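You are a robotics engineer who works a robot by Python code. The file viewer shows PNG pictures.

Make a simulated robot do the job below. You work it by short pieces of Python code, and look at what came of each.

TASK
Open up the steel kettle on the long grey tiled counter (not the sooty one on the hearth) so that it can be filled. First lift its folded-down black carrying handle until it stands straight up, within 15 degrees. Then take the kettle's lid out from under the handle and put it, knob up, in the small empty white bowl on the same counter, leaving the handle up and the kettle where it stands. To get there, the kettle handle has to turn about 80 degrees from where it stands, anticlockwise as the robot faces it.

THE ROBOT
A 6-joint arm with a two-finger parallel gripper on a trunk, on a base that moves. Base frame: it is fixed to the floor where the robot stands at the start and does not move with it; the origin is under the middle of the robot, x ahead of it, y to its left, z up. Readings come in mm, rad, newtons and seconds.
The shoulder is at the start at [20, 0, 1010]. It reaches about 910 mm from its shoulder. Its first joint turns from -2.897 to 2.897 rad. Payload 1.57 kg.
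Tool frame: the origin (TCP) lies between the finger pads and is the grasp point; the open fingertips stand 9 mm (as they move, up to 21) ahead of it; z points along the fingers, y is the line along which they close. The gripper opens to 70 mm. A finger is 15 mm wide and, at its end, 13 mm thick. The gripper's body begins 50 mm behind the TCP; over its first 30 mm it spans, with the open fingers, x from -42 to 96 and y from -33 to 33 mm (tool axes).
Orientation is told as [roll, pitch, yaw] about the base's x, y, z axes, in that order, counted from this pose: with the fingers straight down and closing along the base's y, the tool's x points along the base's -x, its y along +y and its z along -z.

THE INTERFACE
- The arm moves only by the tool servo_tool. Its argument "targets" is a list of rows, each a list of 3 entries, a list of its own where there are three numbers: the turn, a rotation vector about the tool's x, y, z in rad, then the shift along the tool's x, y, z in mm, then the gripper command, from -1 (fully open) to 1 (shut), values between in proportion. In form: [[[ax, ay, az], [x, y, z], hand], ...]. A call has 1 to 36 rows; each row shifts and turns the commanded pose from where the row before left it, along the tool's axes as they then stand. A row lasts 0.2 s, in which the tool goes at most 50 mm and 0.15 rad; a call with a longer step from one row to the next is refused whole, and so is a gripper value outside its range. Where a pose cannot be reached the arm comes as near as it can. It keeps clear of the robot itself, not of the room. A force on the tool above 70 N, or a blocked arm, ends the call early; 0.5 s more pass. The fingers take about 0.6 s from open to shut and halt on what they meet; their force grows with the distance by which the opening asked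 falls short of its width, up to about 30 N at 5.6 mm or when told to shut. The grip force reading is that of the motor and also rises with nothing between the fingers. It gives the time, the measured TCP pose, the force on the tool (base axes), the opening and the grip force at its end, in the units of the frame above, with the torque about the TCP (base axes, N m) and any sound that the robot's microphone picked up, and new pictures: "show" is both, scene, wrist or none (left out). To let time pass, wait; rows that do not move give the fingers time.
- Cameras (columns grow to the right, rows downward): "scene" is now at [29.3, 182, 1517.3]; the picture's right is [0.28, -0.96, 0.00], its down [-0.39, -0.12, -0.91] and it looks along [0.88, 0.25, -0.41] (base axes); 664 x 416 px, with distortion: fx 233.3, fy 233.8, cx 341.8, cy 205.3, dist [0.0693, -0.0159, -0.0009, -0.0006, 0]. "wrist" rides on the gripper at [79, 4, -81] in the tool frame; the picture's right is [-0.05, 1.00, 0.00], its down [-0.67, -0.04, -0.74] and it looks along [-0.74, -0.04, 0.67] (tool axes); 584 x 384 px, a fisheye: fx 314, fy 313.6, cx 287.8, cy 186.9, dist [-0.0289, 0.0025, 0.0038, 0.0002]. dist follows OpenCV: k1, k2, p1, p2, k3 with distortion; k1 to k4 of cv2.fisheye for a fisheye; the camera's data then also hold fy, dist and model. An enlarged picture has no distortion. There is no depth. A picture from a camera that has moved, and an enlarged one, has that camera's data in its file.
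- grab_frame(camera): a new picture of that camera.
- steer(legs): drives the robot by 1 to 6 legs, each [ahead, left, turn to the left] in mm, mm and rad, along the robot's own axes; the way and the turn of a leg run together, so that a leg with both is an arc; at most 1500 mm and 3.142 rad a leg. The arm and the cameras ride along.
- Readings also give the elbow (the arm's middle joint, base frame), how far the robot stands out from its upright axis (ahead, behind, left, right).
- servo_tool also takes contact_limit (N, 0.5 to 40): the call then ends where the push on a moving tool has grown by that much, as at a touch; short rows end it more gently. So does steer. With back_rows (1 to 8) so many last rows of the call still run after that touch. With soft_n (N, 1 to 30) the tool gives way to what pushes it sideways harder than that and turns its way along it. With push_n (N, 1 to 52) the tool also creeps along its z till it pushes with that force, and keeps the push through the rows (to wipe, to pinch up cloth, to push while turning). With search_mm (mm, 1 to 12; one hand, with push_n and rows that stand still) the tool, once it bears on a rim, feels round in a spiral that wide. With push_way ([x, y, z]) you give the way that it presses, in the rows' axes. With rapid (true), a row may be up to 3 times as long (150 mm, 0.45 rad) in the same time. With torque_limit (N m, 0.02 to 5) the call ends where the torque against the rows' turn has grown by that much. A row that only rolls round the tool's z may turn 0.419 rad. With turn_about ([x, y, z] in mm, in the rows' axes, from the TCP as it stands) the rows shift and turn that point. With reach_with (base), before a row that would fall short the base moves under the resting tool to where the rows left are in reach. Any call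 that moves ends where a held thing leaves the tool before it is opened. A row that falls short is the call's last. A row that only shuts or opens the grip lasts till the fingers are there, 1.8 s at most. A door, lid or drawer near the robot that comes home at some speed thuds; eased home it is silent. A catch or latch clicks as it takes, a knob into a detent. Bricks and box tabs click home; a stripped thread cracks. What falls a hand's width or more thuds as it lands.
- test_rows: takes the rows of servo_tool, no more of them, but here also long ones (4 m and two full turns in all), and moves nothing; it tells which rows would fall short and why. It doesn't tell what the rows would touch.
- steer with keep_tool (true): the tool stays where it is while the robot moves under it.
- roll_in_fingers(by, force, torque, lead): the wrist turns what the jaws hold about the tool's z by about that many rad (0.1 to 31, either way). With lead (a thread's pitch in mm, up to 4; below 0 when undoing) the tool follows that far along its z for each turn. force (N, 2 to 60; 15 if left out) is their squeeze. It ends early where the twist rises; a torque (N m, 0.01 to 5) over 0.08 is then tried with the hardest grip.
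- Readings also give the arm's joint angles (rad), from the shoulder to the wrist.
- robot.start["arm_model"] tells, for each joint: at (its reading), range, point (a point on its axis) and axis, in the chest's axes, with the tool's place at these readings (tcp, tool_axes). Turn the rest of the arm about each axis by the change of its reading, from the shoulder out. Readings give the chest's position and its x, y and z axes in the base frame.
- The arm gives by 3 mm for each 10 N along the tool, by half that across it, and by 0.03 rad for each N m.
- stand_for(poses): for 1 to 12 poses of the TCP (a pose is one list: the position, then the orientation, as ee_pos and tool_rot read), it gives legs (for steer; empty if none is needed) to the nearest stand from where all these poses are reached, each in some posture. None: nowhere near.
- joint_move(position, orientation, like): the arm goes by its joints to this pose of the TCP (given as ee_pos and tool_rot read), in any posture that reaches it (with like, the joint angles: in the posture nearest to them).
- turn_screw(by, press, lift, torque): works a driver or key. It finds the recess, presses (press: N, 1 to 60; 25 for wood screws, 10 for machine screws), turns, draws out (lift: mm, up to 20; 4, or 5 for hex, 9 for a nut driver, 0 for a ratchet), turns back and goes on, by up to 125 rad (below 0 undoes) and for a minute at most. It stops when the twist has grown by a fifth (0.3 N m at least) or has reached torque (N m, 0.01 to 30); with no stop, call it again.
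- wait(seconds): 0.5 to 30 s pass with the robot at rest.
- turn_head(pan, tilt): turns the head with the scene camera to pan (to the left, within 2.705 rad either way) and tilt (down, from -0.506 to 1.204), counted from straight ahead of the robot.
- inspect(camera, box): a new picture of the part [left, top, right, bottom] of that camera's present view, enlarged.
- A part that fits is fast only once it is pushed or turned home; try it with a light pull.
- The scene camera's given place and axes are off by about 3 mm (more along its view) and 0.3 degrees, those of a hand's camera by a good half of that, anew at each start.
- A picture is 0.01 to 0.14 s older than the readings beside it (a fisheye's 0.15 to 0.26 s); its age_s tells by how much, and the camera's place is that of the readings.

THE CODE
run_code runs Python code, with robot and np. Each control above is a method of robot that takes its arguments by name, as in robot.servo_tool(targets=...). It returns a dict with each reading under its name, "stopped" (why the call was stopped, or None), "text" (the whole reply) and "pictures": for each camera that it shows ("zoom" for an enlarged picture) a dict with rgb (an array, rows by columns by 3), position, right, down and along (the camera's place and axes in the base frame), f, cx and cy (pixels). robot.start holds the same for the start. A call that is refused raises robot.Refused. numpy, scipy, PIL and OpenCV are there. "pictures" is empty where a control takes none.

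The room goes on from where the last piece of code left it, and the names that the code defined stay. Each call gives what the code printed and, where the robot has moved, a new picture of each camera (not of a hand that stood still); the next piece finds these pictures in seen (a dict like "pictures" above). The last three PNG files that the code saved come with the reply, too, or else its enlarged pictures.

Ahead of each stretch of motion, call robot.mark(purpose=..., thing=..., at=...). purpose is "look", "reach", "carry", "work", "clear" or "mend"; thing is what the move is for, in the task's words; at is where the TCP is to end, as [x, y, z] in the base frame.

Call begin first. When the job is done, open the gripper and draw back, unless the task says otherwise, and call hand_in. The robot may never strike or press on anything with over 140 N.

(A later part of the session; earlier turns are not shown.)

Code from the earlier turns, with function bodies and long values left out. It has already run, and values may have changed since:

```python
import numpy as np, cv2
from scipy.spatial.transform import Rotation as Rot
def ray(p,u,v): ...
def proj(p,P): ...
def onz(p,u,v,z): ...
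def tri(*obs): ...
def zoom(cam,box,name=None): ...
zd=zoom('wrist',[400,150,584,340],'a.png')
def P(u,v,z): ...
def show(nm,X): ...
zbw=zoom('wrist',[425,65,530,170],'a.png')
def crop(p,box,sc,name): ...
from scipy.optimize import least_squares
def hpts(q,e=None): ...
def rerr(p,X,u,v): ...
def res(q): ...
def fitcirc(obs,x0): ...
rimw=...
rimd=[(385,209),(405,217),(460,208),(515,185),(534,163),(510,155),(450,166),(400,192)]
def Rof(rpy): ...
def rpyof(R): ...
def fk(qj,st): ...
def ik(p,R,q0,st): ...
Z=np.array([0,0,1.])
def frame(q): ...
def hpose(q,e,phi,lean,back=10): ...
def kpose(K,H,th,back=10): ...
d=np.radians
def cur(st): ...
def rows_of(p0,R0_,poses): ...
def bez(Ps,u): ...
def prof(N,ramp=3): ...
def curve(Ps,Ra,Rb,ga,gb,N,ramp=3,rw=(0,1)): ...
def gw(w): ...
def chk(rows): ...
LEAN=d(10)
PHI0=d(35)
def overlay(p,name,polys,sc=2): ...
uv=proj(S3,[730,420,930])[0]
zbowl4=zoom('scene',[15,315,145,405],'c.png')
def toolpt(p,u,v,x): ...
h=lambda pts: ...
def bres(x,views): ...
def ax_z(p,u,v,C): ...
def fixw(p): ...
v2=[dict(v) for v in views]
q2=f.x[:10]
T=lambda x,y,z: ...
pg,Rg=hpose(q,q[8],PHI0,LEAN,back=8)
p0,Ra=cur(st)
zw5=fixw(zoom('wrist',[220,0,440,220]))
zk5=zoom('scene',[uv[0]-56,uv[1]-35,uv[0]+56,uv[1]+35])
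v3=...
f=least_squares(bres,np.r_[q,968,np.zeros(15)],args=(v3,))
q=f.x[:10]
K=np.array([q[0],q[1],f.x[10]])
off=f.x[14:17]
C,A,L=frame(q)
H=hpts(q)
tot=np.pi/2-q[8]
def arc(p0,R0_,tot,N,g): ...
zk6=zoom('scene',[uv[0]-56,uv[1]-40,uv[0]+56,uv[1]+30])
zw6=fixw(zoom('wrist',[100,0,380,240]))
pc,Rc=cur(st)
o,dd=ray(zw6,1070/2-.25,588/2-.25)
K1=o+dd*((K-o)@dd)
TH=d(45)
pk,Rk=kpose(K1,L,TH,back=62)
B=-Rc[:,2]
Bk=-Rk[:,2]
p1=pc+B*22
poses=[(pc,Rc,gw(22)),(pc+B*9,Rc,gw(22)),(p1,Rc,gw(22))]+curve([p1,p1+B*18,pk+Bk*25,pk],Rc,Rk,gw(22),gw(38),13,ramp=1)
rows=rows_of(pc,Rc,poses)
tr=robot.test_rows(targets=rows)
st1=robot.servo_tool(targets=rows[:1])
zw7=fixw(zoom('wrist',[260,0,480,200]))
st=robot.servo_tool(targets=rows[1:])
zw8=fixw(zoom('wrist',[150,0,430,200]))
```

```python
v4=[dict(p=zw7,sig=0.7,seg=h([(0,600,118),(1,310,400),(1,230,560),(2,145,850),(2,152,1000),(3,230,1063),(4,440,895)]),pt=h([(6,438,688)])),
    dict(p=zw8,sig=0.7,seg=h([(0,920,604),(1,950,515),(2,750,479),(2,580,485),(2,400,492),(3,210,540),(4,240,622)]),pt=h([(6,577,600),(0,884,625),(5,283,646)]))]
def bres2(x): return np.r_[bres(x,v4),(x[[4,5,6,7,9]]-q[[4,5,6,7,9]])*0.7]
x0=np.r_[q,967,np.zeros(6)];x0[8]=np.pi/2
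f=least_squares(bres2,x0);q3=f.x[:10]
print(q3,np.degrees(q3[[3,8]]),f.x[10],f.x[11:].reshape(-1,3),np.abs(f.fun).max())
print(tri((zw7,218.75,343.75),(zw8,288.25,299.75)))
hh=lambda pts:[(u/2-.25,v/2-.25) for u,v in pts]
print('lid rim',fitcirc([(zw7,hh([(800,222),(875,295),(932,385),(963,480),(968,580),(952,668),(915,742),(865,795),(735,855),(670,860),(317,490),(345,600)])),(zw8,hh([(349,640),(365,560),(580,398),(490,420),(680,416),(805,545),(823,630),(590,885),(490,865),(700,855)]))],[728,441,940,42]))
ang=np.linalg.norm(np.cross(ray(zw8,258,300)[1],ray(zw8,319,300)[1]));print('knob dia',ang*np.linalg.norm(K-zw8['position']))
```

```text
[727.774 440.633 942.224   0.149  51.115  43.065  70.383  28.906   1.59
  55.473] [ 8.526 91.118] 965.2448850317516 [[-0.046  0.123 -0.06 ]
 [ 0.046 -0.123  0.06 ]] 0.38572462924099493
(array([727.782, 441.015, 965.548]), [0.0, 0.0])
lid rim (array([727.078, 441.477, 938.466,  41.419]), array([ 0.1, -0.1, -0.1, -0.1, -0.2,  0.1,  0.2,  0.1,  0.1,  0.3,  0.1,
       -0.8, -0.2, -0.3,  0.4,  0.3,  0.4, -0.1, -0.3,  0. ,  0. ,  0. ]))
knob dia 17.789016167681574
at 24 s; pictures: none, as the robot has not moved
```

```python
K=np.array([727.8,440.9,965.5])
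pc,Rc=cur(st)
pg,Rg=kpose(K,L,TH,back=13.5);pg=pg+Rg[:,0]*1.0
rows=rows_of(pc,Rc,curve([pc,pg-20*Rg[:,2],pg],Rc,Rg,gw(38),gw(31),6,ramp=2));chk(rows)
robot.mark(purpose="reach",thing="kettle's lid knob",at=[float(x) for x in pg])
st=robot.servo_tool(targets=rows)
print(st['text'],st['stopped']);print(pg,rpyof(Rg))
pc,Rc=cur(st);print('knob in tool',Rc.T@(K-pc))
zw9=fixw(zoom('wrist',[180,50,410,260]));overlay(zw9,'a.png',[[K],[T(-1,-10,13.5),T(-1,10,13.5)]])
```

```text
n 6 max step 11.587885245624385 max turn 0.0024385896069949384
clock: 25.0
ee_pos: [725.9, 449.0, 975.6]
tool_rot: [-0.007, 0.784, 1.729]
ft_force: [0.2, -0.5, -0.1]
moment: [-0.04, -0.01, 0.05]
grip_width: 32.8
finger_force: 0.0
joint angles: [-0.176, 0.606, 0.0, 1.567, -0.955, 0.997, -1.25]
elbow: [384.9, 608.6, 1285.9]
joints allow a turn about the tool's z of: [4.189, -1.745]
robot x, y, heading: [132.6, 627.5, -0.257]
stands out: [656.0, 347.0, 328.0, 315.0]
chest position: [131.3, 629.8, 1009.3]
chest axes: [[0.9678, -0.2517, -0.0016], [0.2517, 0.9678, -0.001], [0.0018, 0.0006, 1.0]]
head pan, tilt: [-0.3, 0.7] None
[726.352 449.619 975.753] [0.    0.785 1.735]
knob in tool [-1.256 -0.509 13.015]
at 25 s; pictures: scene, wrist, a.png
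```

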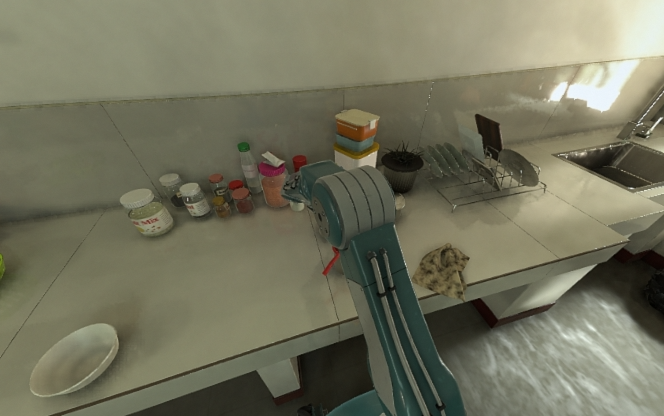

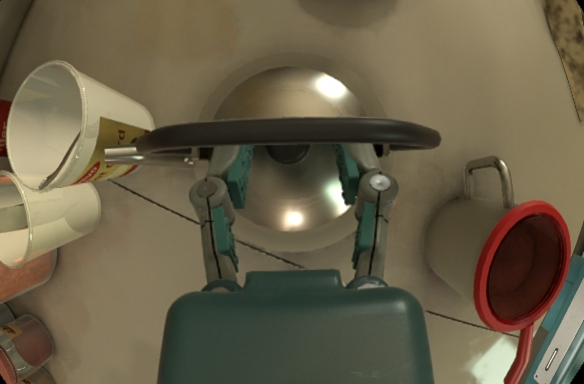

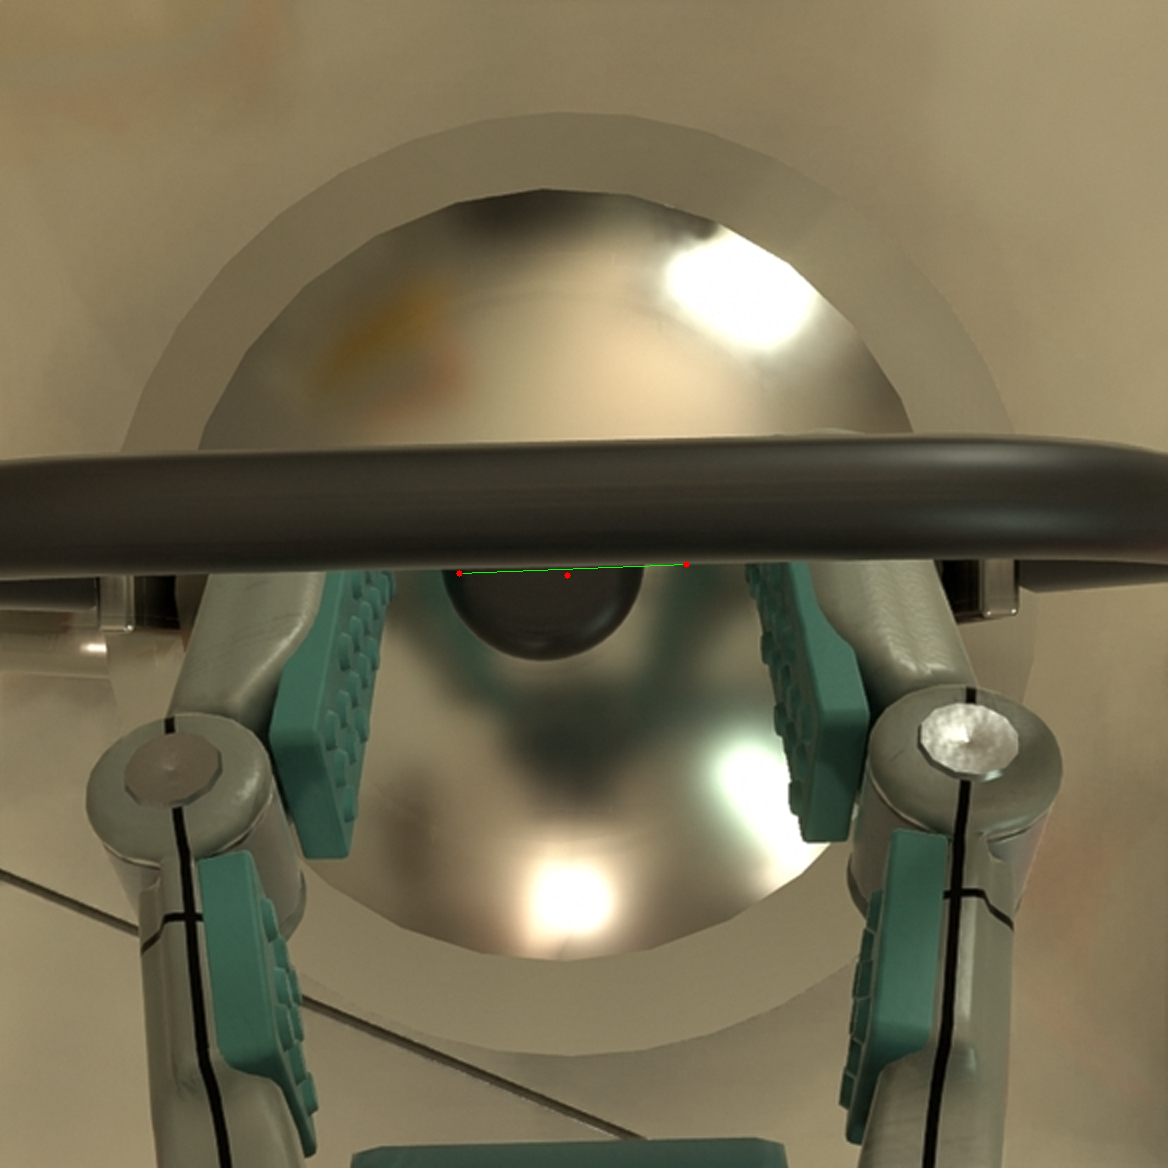

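```python
robot.mark(purpose="reach",thing="kettle's lid knob",at=[float(x) for x in T(0,-2.4,0.6)])
st=robot.servo_tool(targets=[[[0,0,0],[0,-2.4,0.6],gw(27)],[[0,0,0],[0,0,0],1]])
print(st['text'],st['stopped'])
pc,Rc=cur(st)
zw10=fixw(zoom('wrist',[180,50,410,260]));overlay(zw10,'a.png',[[T(-1,-10,13.5),T(-1,10,13.5)]],sc=1)
assert 13<st['grip_width']<21
pgrasp=pc.copy()
robot.mark(purpose="carry",thing="kettle's lid",at=[float(x) for x in pc+18*Z])
st=robot.servo_tool(targets=rows_of(pc,Rc,[(pc+Z*a,Rc,1) for a in (4,9,14,18)]),contact_limit=6)
print(st['text'],st['stopped'])
pc,Rc=cur(st)
zw11=fixw(zoom('wrist',[180,50,410,260]));overlay(zw11,'b.png',[[T(-1,-10,13.5),T(-1,10,13.5)]],sc=1)
```

```text
clock: 25.7
ee_pos: [729.4, 450.3, 977.0]
tool_rot: [-0.005, 0.785, 1.731]
ft_force: [-0.7, 0.0, -0.3]
moment: [0.03, -0.02, 0.02]
grip_width: 17.6
finger_force: 30.1
joint angles: [-0.178, 0.613, 0.0, 1.557, -0.951, 1.0, -1.253]
elbow: [387.2, 607.0, 1286.3]
joints allow a turn about the tool's z of: [4.189, -1.745]
robot x, y, heading: [132.6, 627.5, -0.257]
stands out: [651.0, 347.0, 328.0, 315.0]
chest position: [131.3, 629.8, 1009.3]
chest axes: [[0.9678, -0.2518, -0.0016], [0.2518, 0.9678, -0.001], [0.0018, 0.0006, 1.0]]
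head pan, tilt: [-0.3, 0.7] None
clock: 27.0
ee_pos: [729.7, 450.0, 995.0]
tool_rot: [-0.006, 0.784, 1.729]
ft_force: [0.1, -0.9, -0.3]
moment: [-0.01, 0.0, 0.02]
grip_width: 17.6
finger_force: 29.7
joint angles: [-0.18, 0.588, 0.0, 1.543, -0.932, 1.025, -1.29]
elbow: [383.4, 610.2, 1288.5]
joints allow a turn about the tool's z of: [4.189, -1.571]
robot x, y, heading: [132.6, 627.5, -0.257]
stands out: [651.0, 347.0, 328.0, 315.0]
chest position: [131.3, 629.8, 1009.3]
chest axes: [[0.9678, -0.2517, -0.0015], [0.2517, 0.9678, -0.001], [0.0017, 0.0006, 1.0]]
head pan, tilt: [-0.3, 0.7] None
at 27 s; pictures: scene, wrist, a.png, b.png
```

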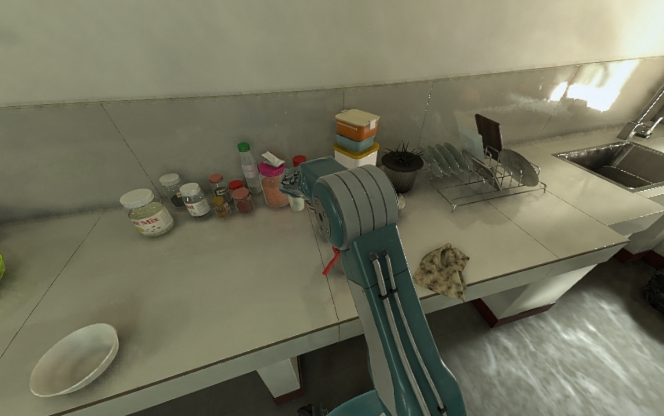

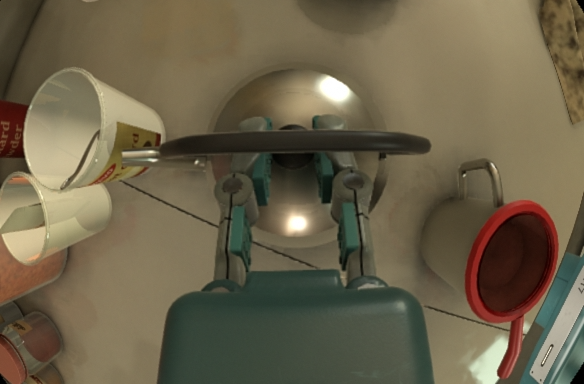

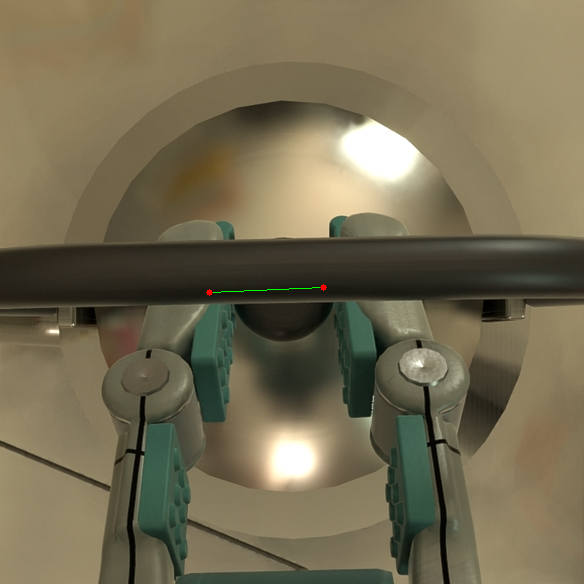

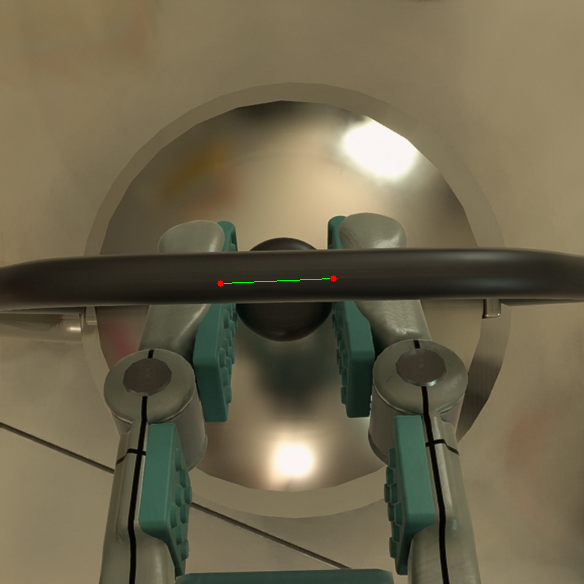

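```python
rim4=[(108,310),(130,240),(185,165),(255,106),(335,62),(405,45),(455,54),(482,85),(470,155),(415,236),(340,300),(260,346),(165,367),(120,347)]
zb4=dict(zbowl4);zb4['position']=zbowl4['position']+off
bw,rs=fitcirc([(fixw(zbw),rimw),(fixw(zd),rimd),(zb4,rim4)],[650,1125,905,68]);print(bw,rs)
BW=np.array([bw[0],bw[1],0])
assert np.linalg.norm(BW[:2]-[652,1127])<15
Hb=Rot.from_rotvec(Z*d(70)).apply(L)
ph,Rh=kpose(BW+Z*970,Hb,TH,back=13.5)
robot.mark(purpose="carry",thing="kettle's lid to the small white bowl",at=[float(x) for x in ph])
out=[(pc+L*a+Z*b,Rc,1) for a,b in ((5,2),(12,4.5),(22,7),(36,9),(52,11))]
st=robot.servo_tool(targets=rows_of(pc,Rc,out),contact_limit=3)
print(st['ee_pos'],st['ft_force'],st['grip_width'],st['stopped'])
W12=fixw(robot.grab_frame(camera='wrist')['pictures']['wrist']);overlay(W12,'a.png',[hpts(q3)])
assert st['stopped'] is None and st['grip_width']>15
pc,Rc=cur(st)
rows=rows_of(pc,Rc,curve([pc,pc+L*180+Z*30,ph+np.array([8,-110,55]),ph],Rc,Rh,1,1,20,rw=(0.05,1)));chk(rows)
tr=robot.test_rows(targets=rows);print(tr['text']);assert 'every row' in tr['text']
st=robot.servo_tool(targets=rows)
print(st['text'],st['stopped']);print(ph,rpyof(Rh))
pc,Rc=cur(st)
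def circ(c,r): a=np.linspace(0,2*np.pi,60);return np.array(c)+r*np.stack([np.cos(a),np.sin(a),0*a],1)
zw13=fixw(zoom('wrist',[150,20,440,300]));overlay(zw13,'b.png',[circ(bw[:3],bw[3])])
zs13=zoom('scene',[0,280,170,410],'c.png')
```

```text
[ 656.307 1129.657  901.879   68.924] [ 1.1  1.7  2.7  3.2  1.1  0.1 -1.  -1.2 -1.8 -0.6 -0.3 -0.2  0.7 -3.6
 -2.1  1.5  1.9  1.5  4.1  7.1 -4.  -0.5  0.1  1.7  2.   2.   1.1 -0.
 -0.3 -2.5 -3.4 -4.7 -4.  -2.3 -1.2]
[720.2, 501.6, 1005.4] [0.0, 0.3, -0.2] 17.6 None
n 20 max step 37.66383468265381 max turn 0.07586561473726001
every row is in reach
clock: 34.1
ee_pos: [643.9, 1131.1, 978.9]
tool_rot: [-0.007, 0.79, 2.955]
ft_force: [1.2, -0.5, -1.1]
moment: [0.0, -0.01, 0.03]
grip_width: 17.6
finger_force: 30.3
joint angles: [-1.225, 0.833, 0.0, 1.148, -0.885, 0.988, -1.541]
elbow: [316.0, 867.8, 1226.5]
joints allow a turn about the tool's z of: [4.538, -1.396]
robot x, y, heading: [132.6, 627.5, -0.257]
stands out: [393.0, 348.0, 649.0, 315.0]
chest position: [132.6, 633.5, 1009.4]
chest axes: [[0.9678, -0.2517, -0.0008], [0.2517, 0.9678, -0.0032], [0.0015, 0.0029, 1.0]]
head pan, tilt: [-0.3, 0.7] None
[ 646.924 1131.408  979.546] [0.    0.785 2.957]
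at 34 s; pictures: scene, wrist, a.png, b.png, c.png
```

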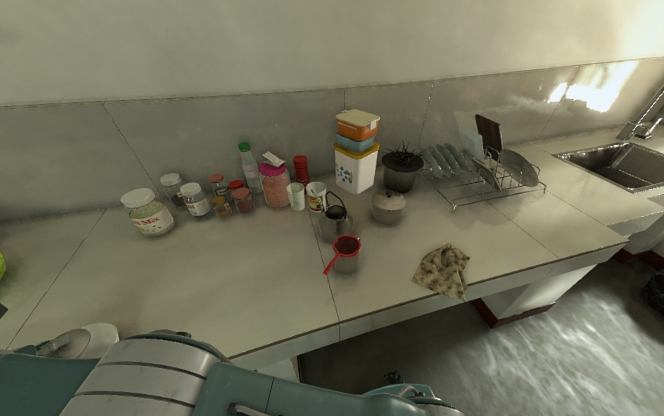

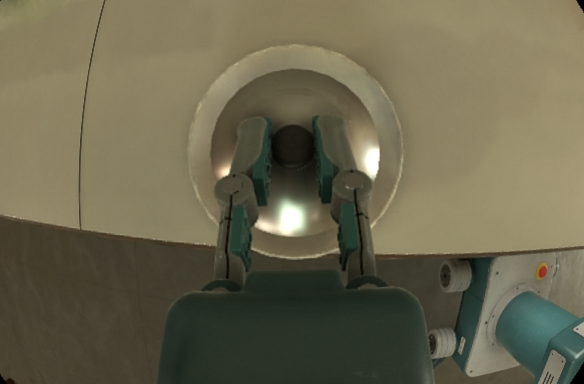

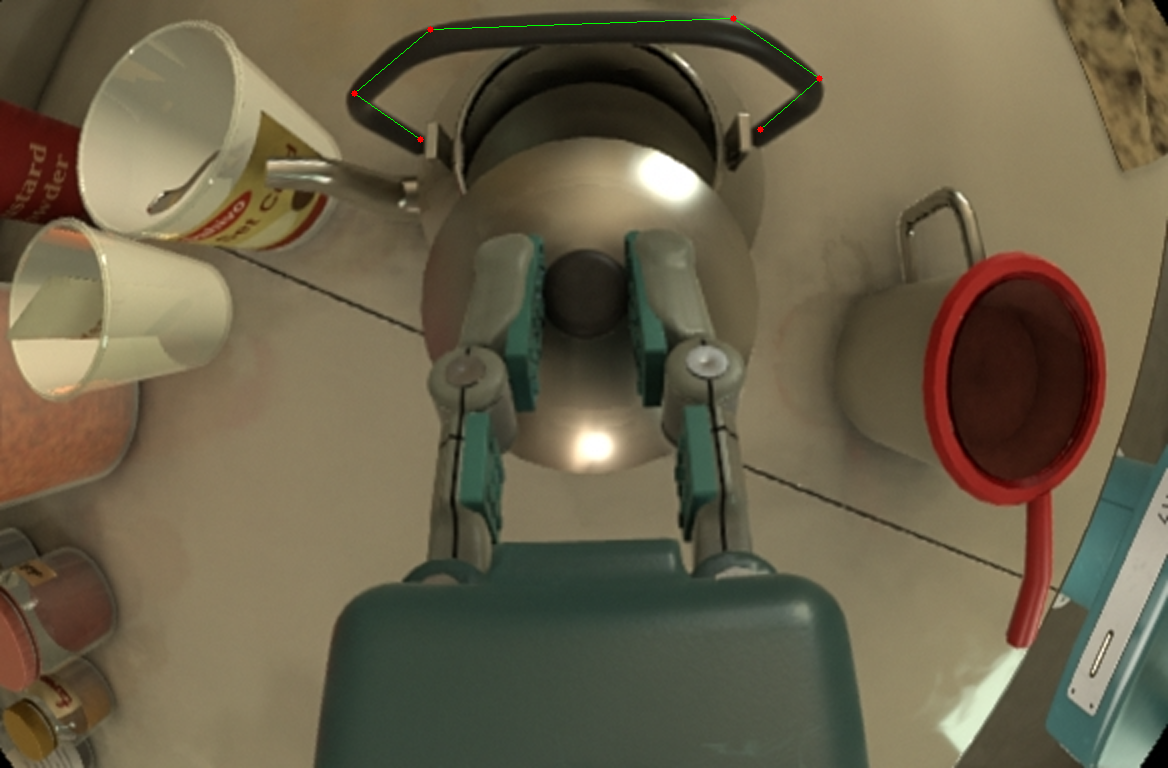

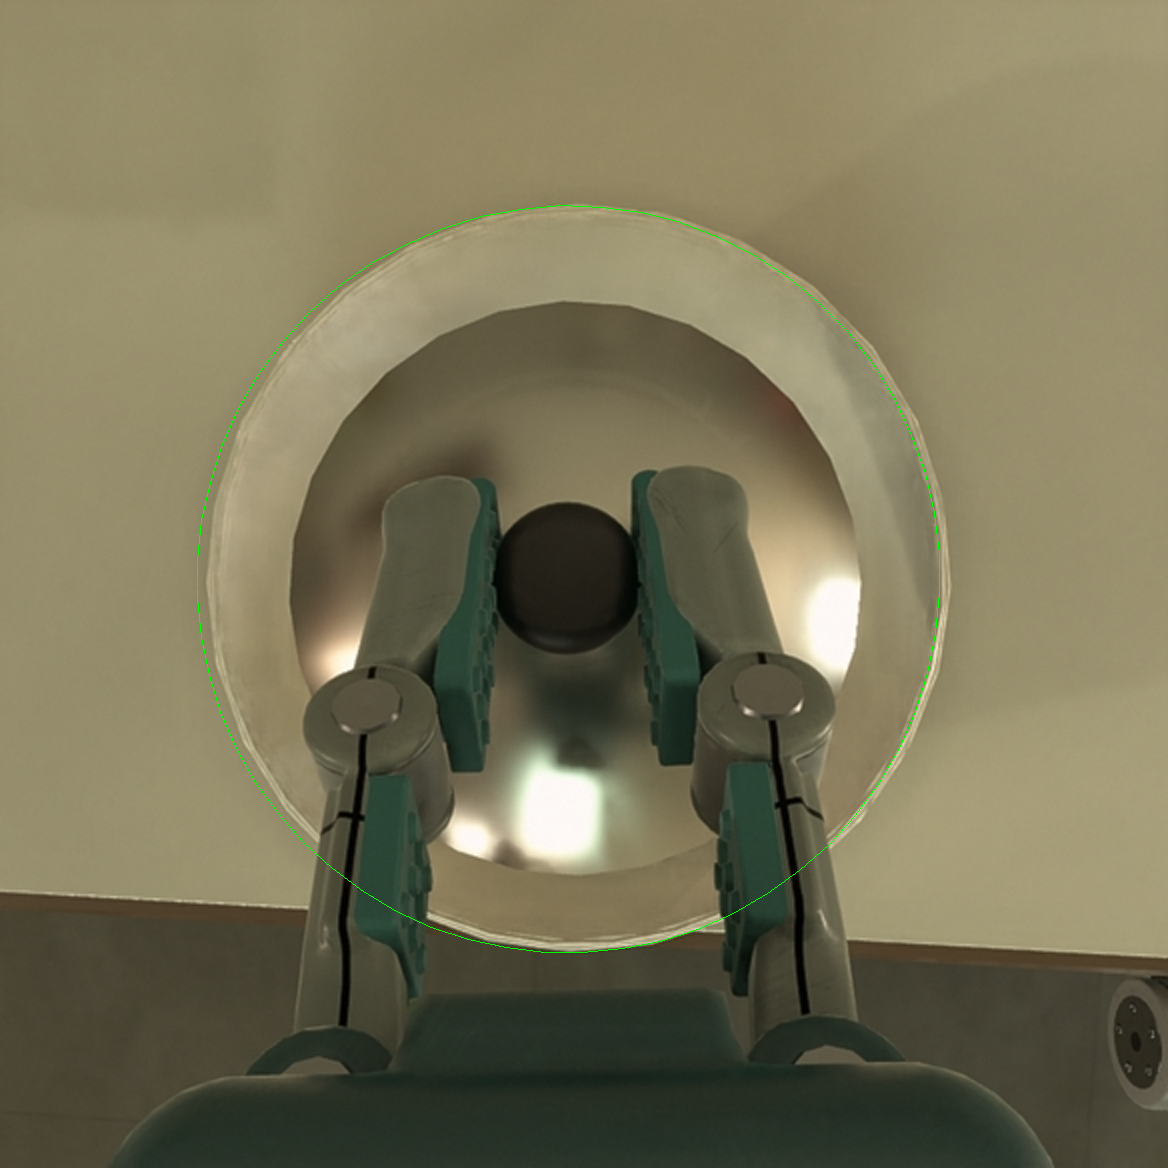

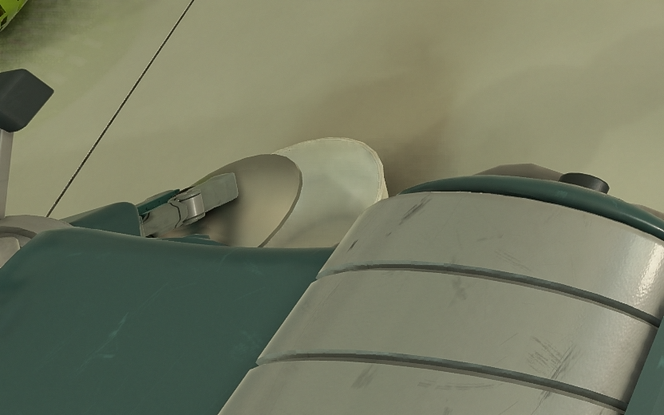

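```python
def cfit(X):
    f=least_squares(lambda x:np.linalg.norm(X[:,:2]-x[:2],axis=1)-x[2],[*X[:,:2].mean(0),50]);return f.x
rim=cfit(np.array([onz(zw13,u,v,902) for u,v in hh([(206,580),(240,420),(345,283),(480,218),(570,205),(750,246),(875,347),(951,580),(915,735),(835,845),(580,951),(440,922),(310,832),(240,730)])]))
zl=pc[2]-(pgrasp[2]-938.5)
lid=cfit(np.array([onz(zw13,u,v,zl) for u,v in hh([(290,600),(315,470),(385,376),(500,311),(565,301),(690,324),(793,403),(853,520),(861,585),(845,680),(590,875),(480,855)])]))
print(rim,lid)
dxy=np.r_[rim[:2]-lid[:2],0];print(dxy);assert np.linalg.norm(dxy)<8
robot.mark(purpose="carry",thing="kettle's lid into the small white bowl",at=[float(x) for x in pc+dxy-Z*75])
poses=[(pc+dxy*a-Z*b,Rc,1) for a,b in ((.4,10),(.8,28),(1,44))]
st=robot.servo_tool(targets=rows_of(pc,Rc,poses));print(st['ee_pos'],st['ft_force'],st['stopped'])
pc,Rc=cur(st)
st=robot.servo_tool(targets=rows_of(pc,Rc,[(pc-Z*b,Rc,1) for b in np.r_[5,10,14,np.arange(16.5,50,2.5)]]),contact_limit=2.5)
print(st['text'],st['stopped'])
pc,Rc=cur(st)
zw14=fixw(zoom('wrist',[110,0,480,330]));overlay(zw14,'b.png',[circ([*rim[:2],902],rim[2])])
```

```text
[ 656.378 1127.586   68.811] [ 652.4   1127.729   42.219]
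[ 3.978 -0.142  0.   ]
[647.0, 1130.5, 936.8] [0.6, 0.1, -0.6] None
clock: 38.2
ee_pos: [646.4, 1131.0, 903.1]
tool_rot: [-0.007, 0.79, 2.955]
ft_force: [-0.4, 1.1, 0.3]
moment: [0.01, 0.0, -0.02]
grip_width: 17.6
finger_force: 29.9
joint angles: [-1.222, 0.937, 0.0, 1.18, -0.963, 0.904, -1.408]
elbow: [327.2, 886.1, 1193.4]
joints allow a turn about the tool's z of: [4.363, -1.571]
robot x, y, heading: [132.6, 627.5, -0.257]
stands out: [396.0, 348.0, 656.0, 315.0]
chest position: [132.5, 633.5, 1009.4]
chest axes: [[0.9678, -0.2517, -0.0007], [0.2517, 0.9678, -0.0031], [0.0015, 0.0029, 1.0]]
head pan, tilt: [-0.3, 0.7]
stopped in row 13: the force on the tool changed by as much as was asked; the commanded pose now lies on the row's line, as far along as the tool got stopped in row 13: the force on the tool changed by as much as was asked; the commanded pose now lies on the row's line, as far along as the tool got
at 38 s; pictures: scene, wrist, b.png
```

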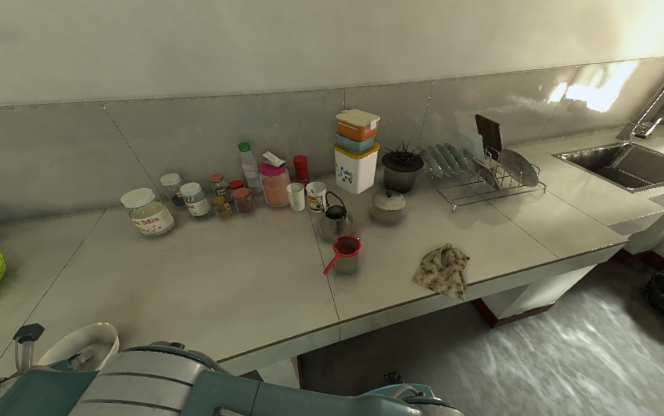

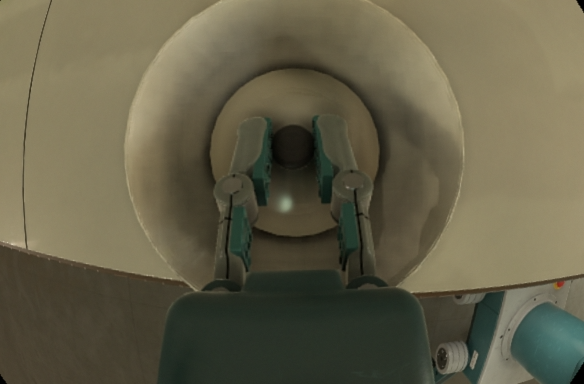

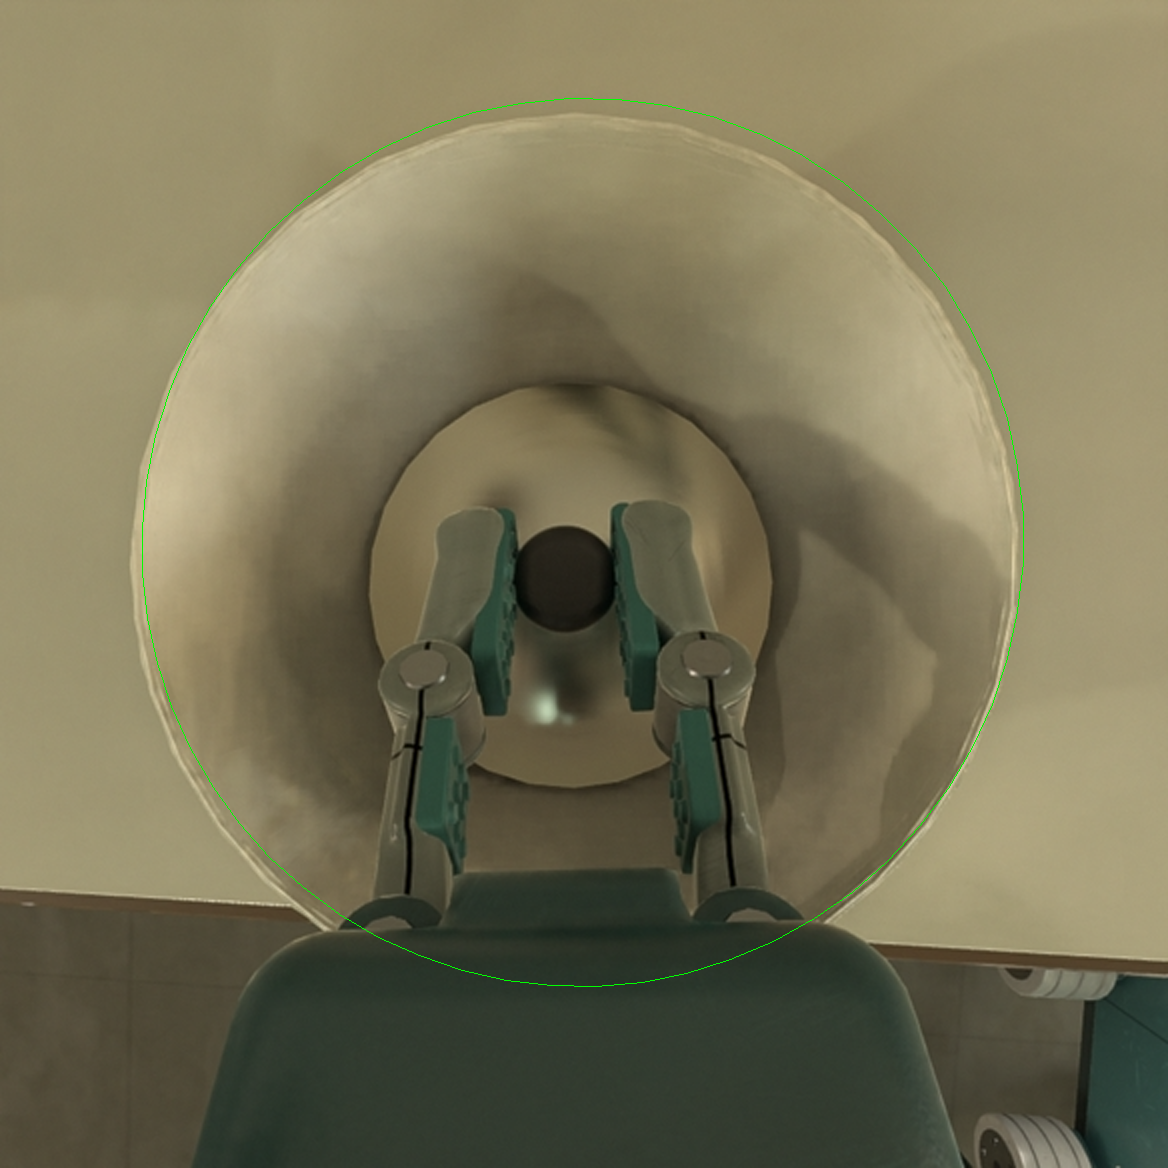

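```python
B=-Rc[:,2]
pe=pc+Hb*50+Z*135
robot.mark(purpose="clear",thing="kettle's lid in the white bowl",at=[float(x) for x in pe])
cv=curve([pc,pc+B*25+Z*25,pe],Rc,Rc,gw(38),-1,7,ramp=2)
rows=[[[0,0,0],[0,0,0],gw(38)]]+rows_of(pc,Rc,cv);chk(rows)
for x in rows: x[2]=float(np.clip(x[2],-1,1))
st=robot.servo_tool(targets=rows);print(st['text'],st['stopped'])
zw15=fixw(zoom('wrist',[190,0,390,180],'a.png'))
zk7=zoom('scene',[uv[0]-56,uv[1]-35,uv[0]+56,uv[1]+35]);overlay(zk7,'b.png',[hpts(q3,np.pi/2)-off])
zoom('scene',[0,290,160,410],'c.png');
```

```text
n 8 max step 28.79582851196814 max turn 6.990249767861829e-17
clock: 41.1
ee_pos: [599.8, 1139.2, 1038.5]
tool_rot: [-0.005, 0.786, 2.96]
ft_force: [0.3, 0.4, 0.1]
moment: [0.01, -0.05, 0.0]
grip_width: 68.6
finger_force: 0.0
joint angles: [-1.293, 0.731, 0.0, 1.161, -0.843, 1.093, -1.574]
elbow: [286.7, 858.1, 1252.7]
joints allow a turn about the tool's z of: [4.538, -1.396]
robot x, y, heading: [132.6, 627.5, -0.257]
stands out: [351.0, 348.0, 663.0, 315.0]
chest position: [132.4, 633.5, 1009.4]
chest axes: [[0.9678, -0.2517, -0.0006], [0.2517, 0.9678, -0.0031], [0.0014, 0.0028, 1.0]]
head pan, tilt: [-0.3, 0.7] None
at 41 s; pictures: scene, wrist, a.png, b.png, c.png
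```

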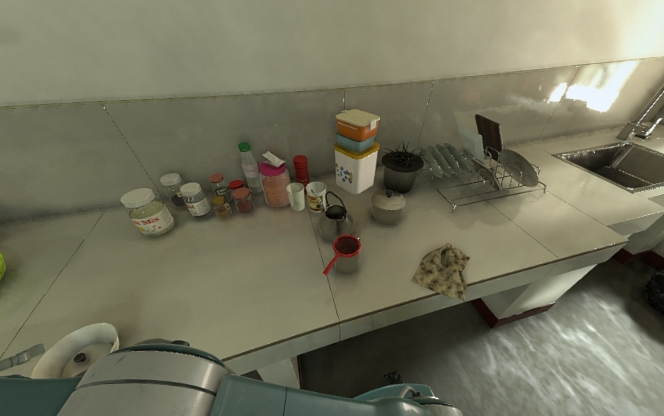

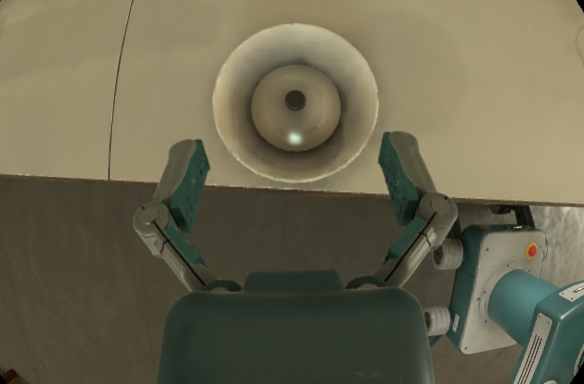

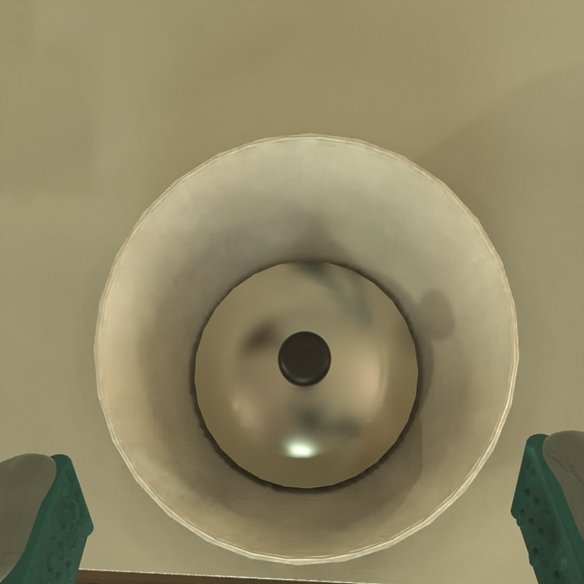

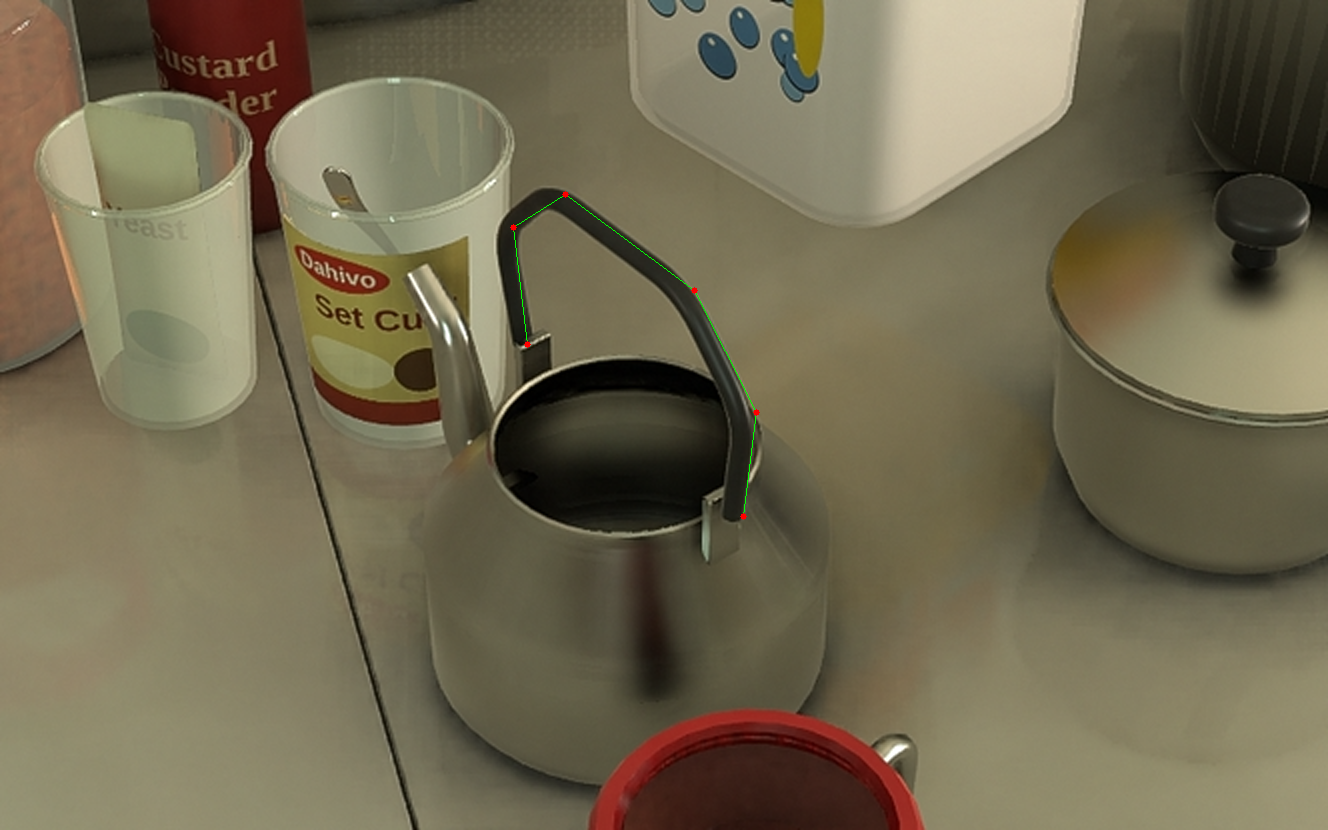

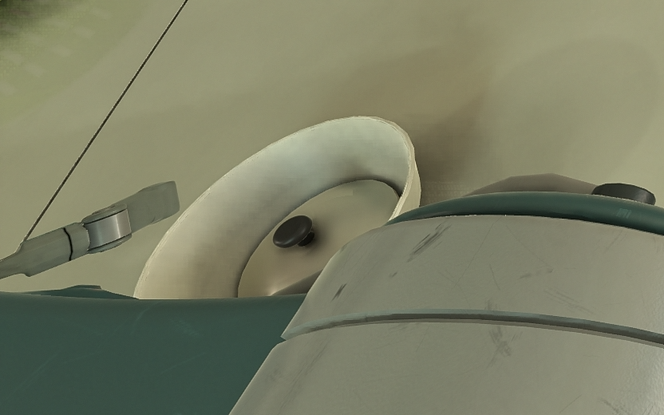

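Request:
hand_in()

```text
Handed in.
```

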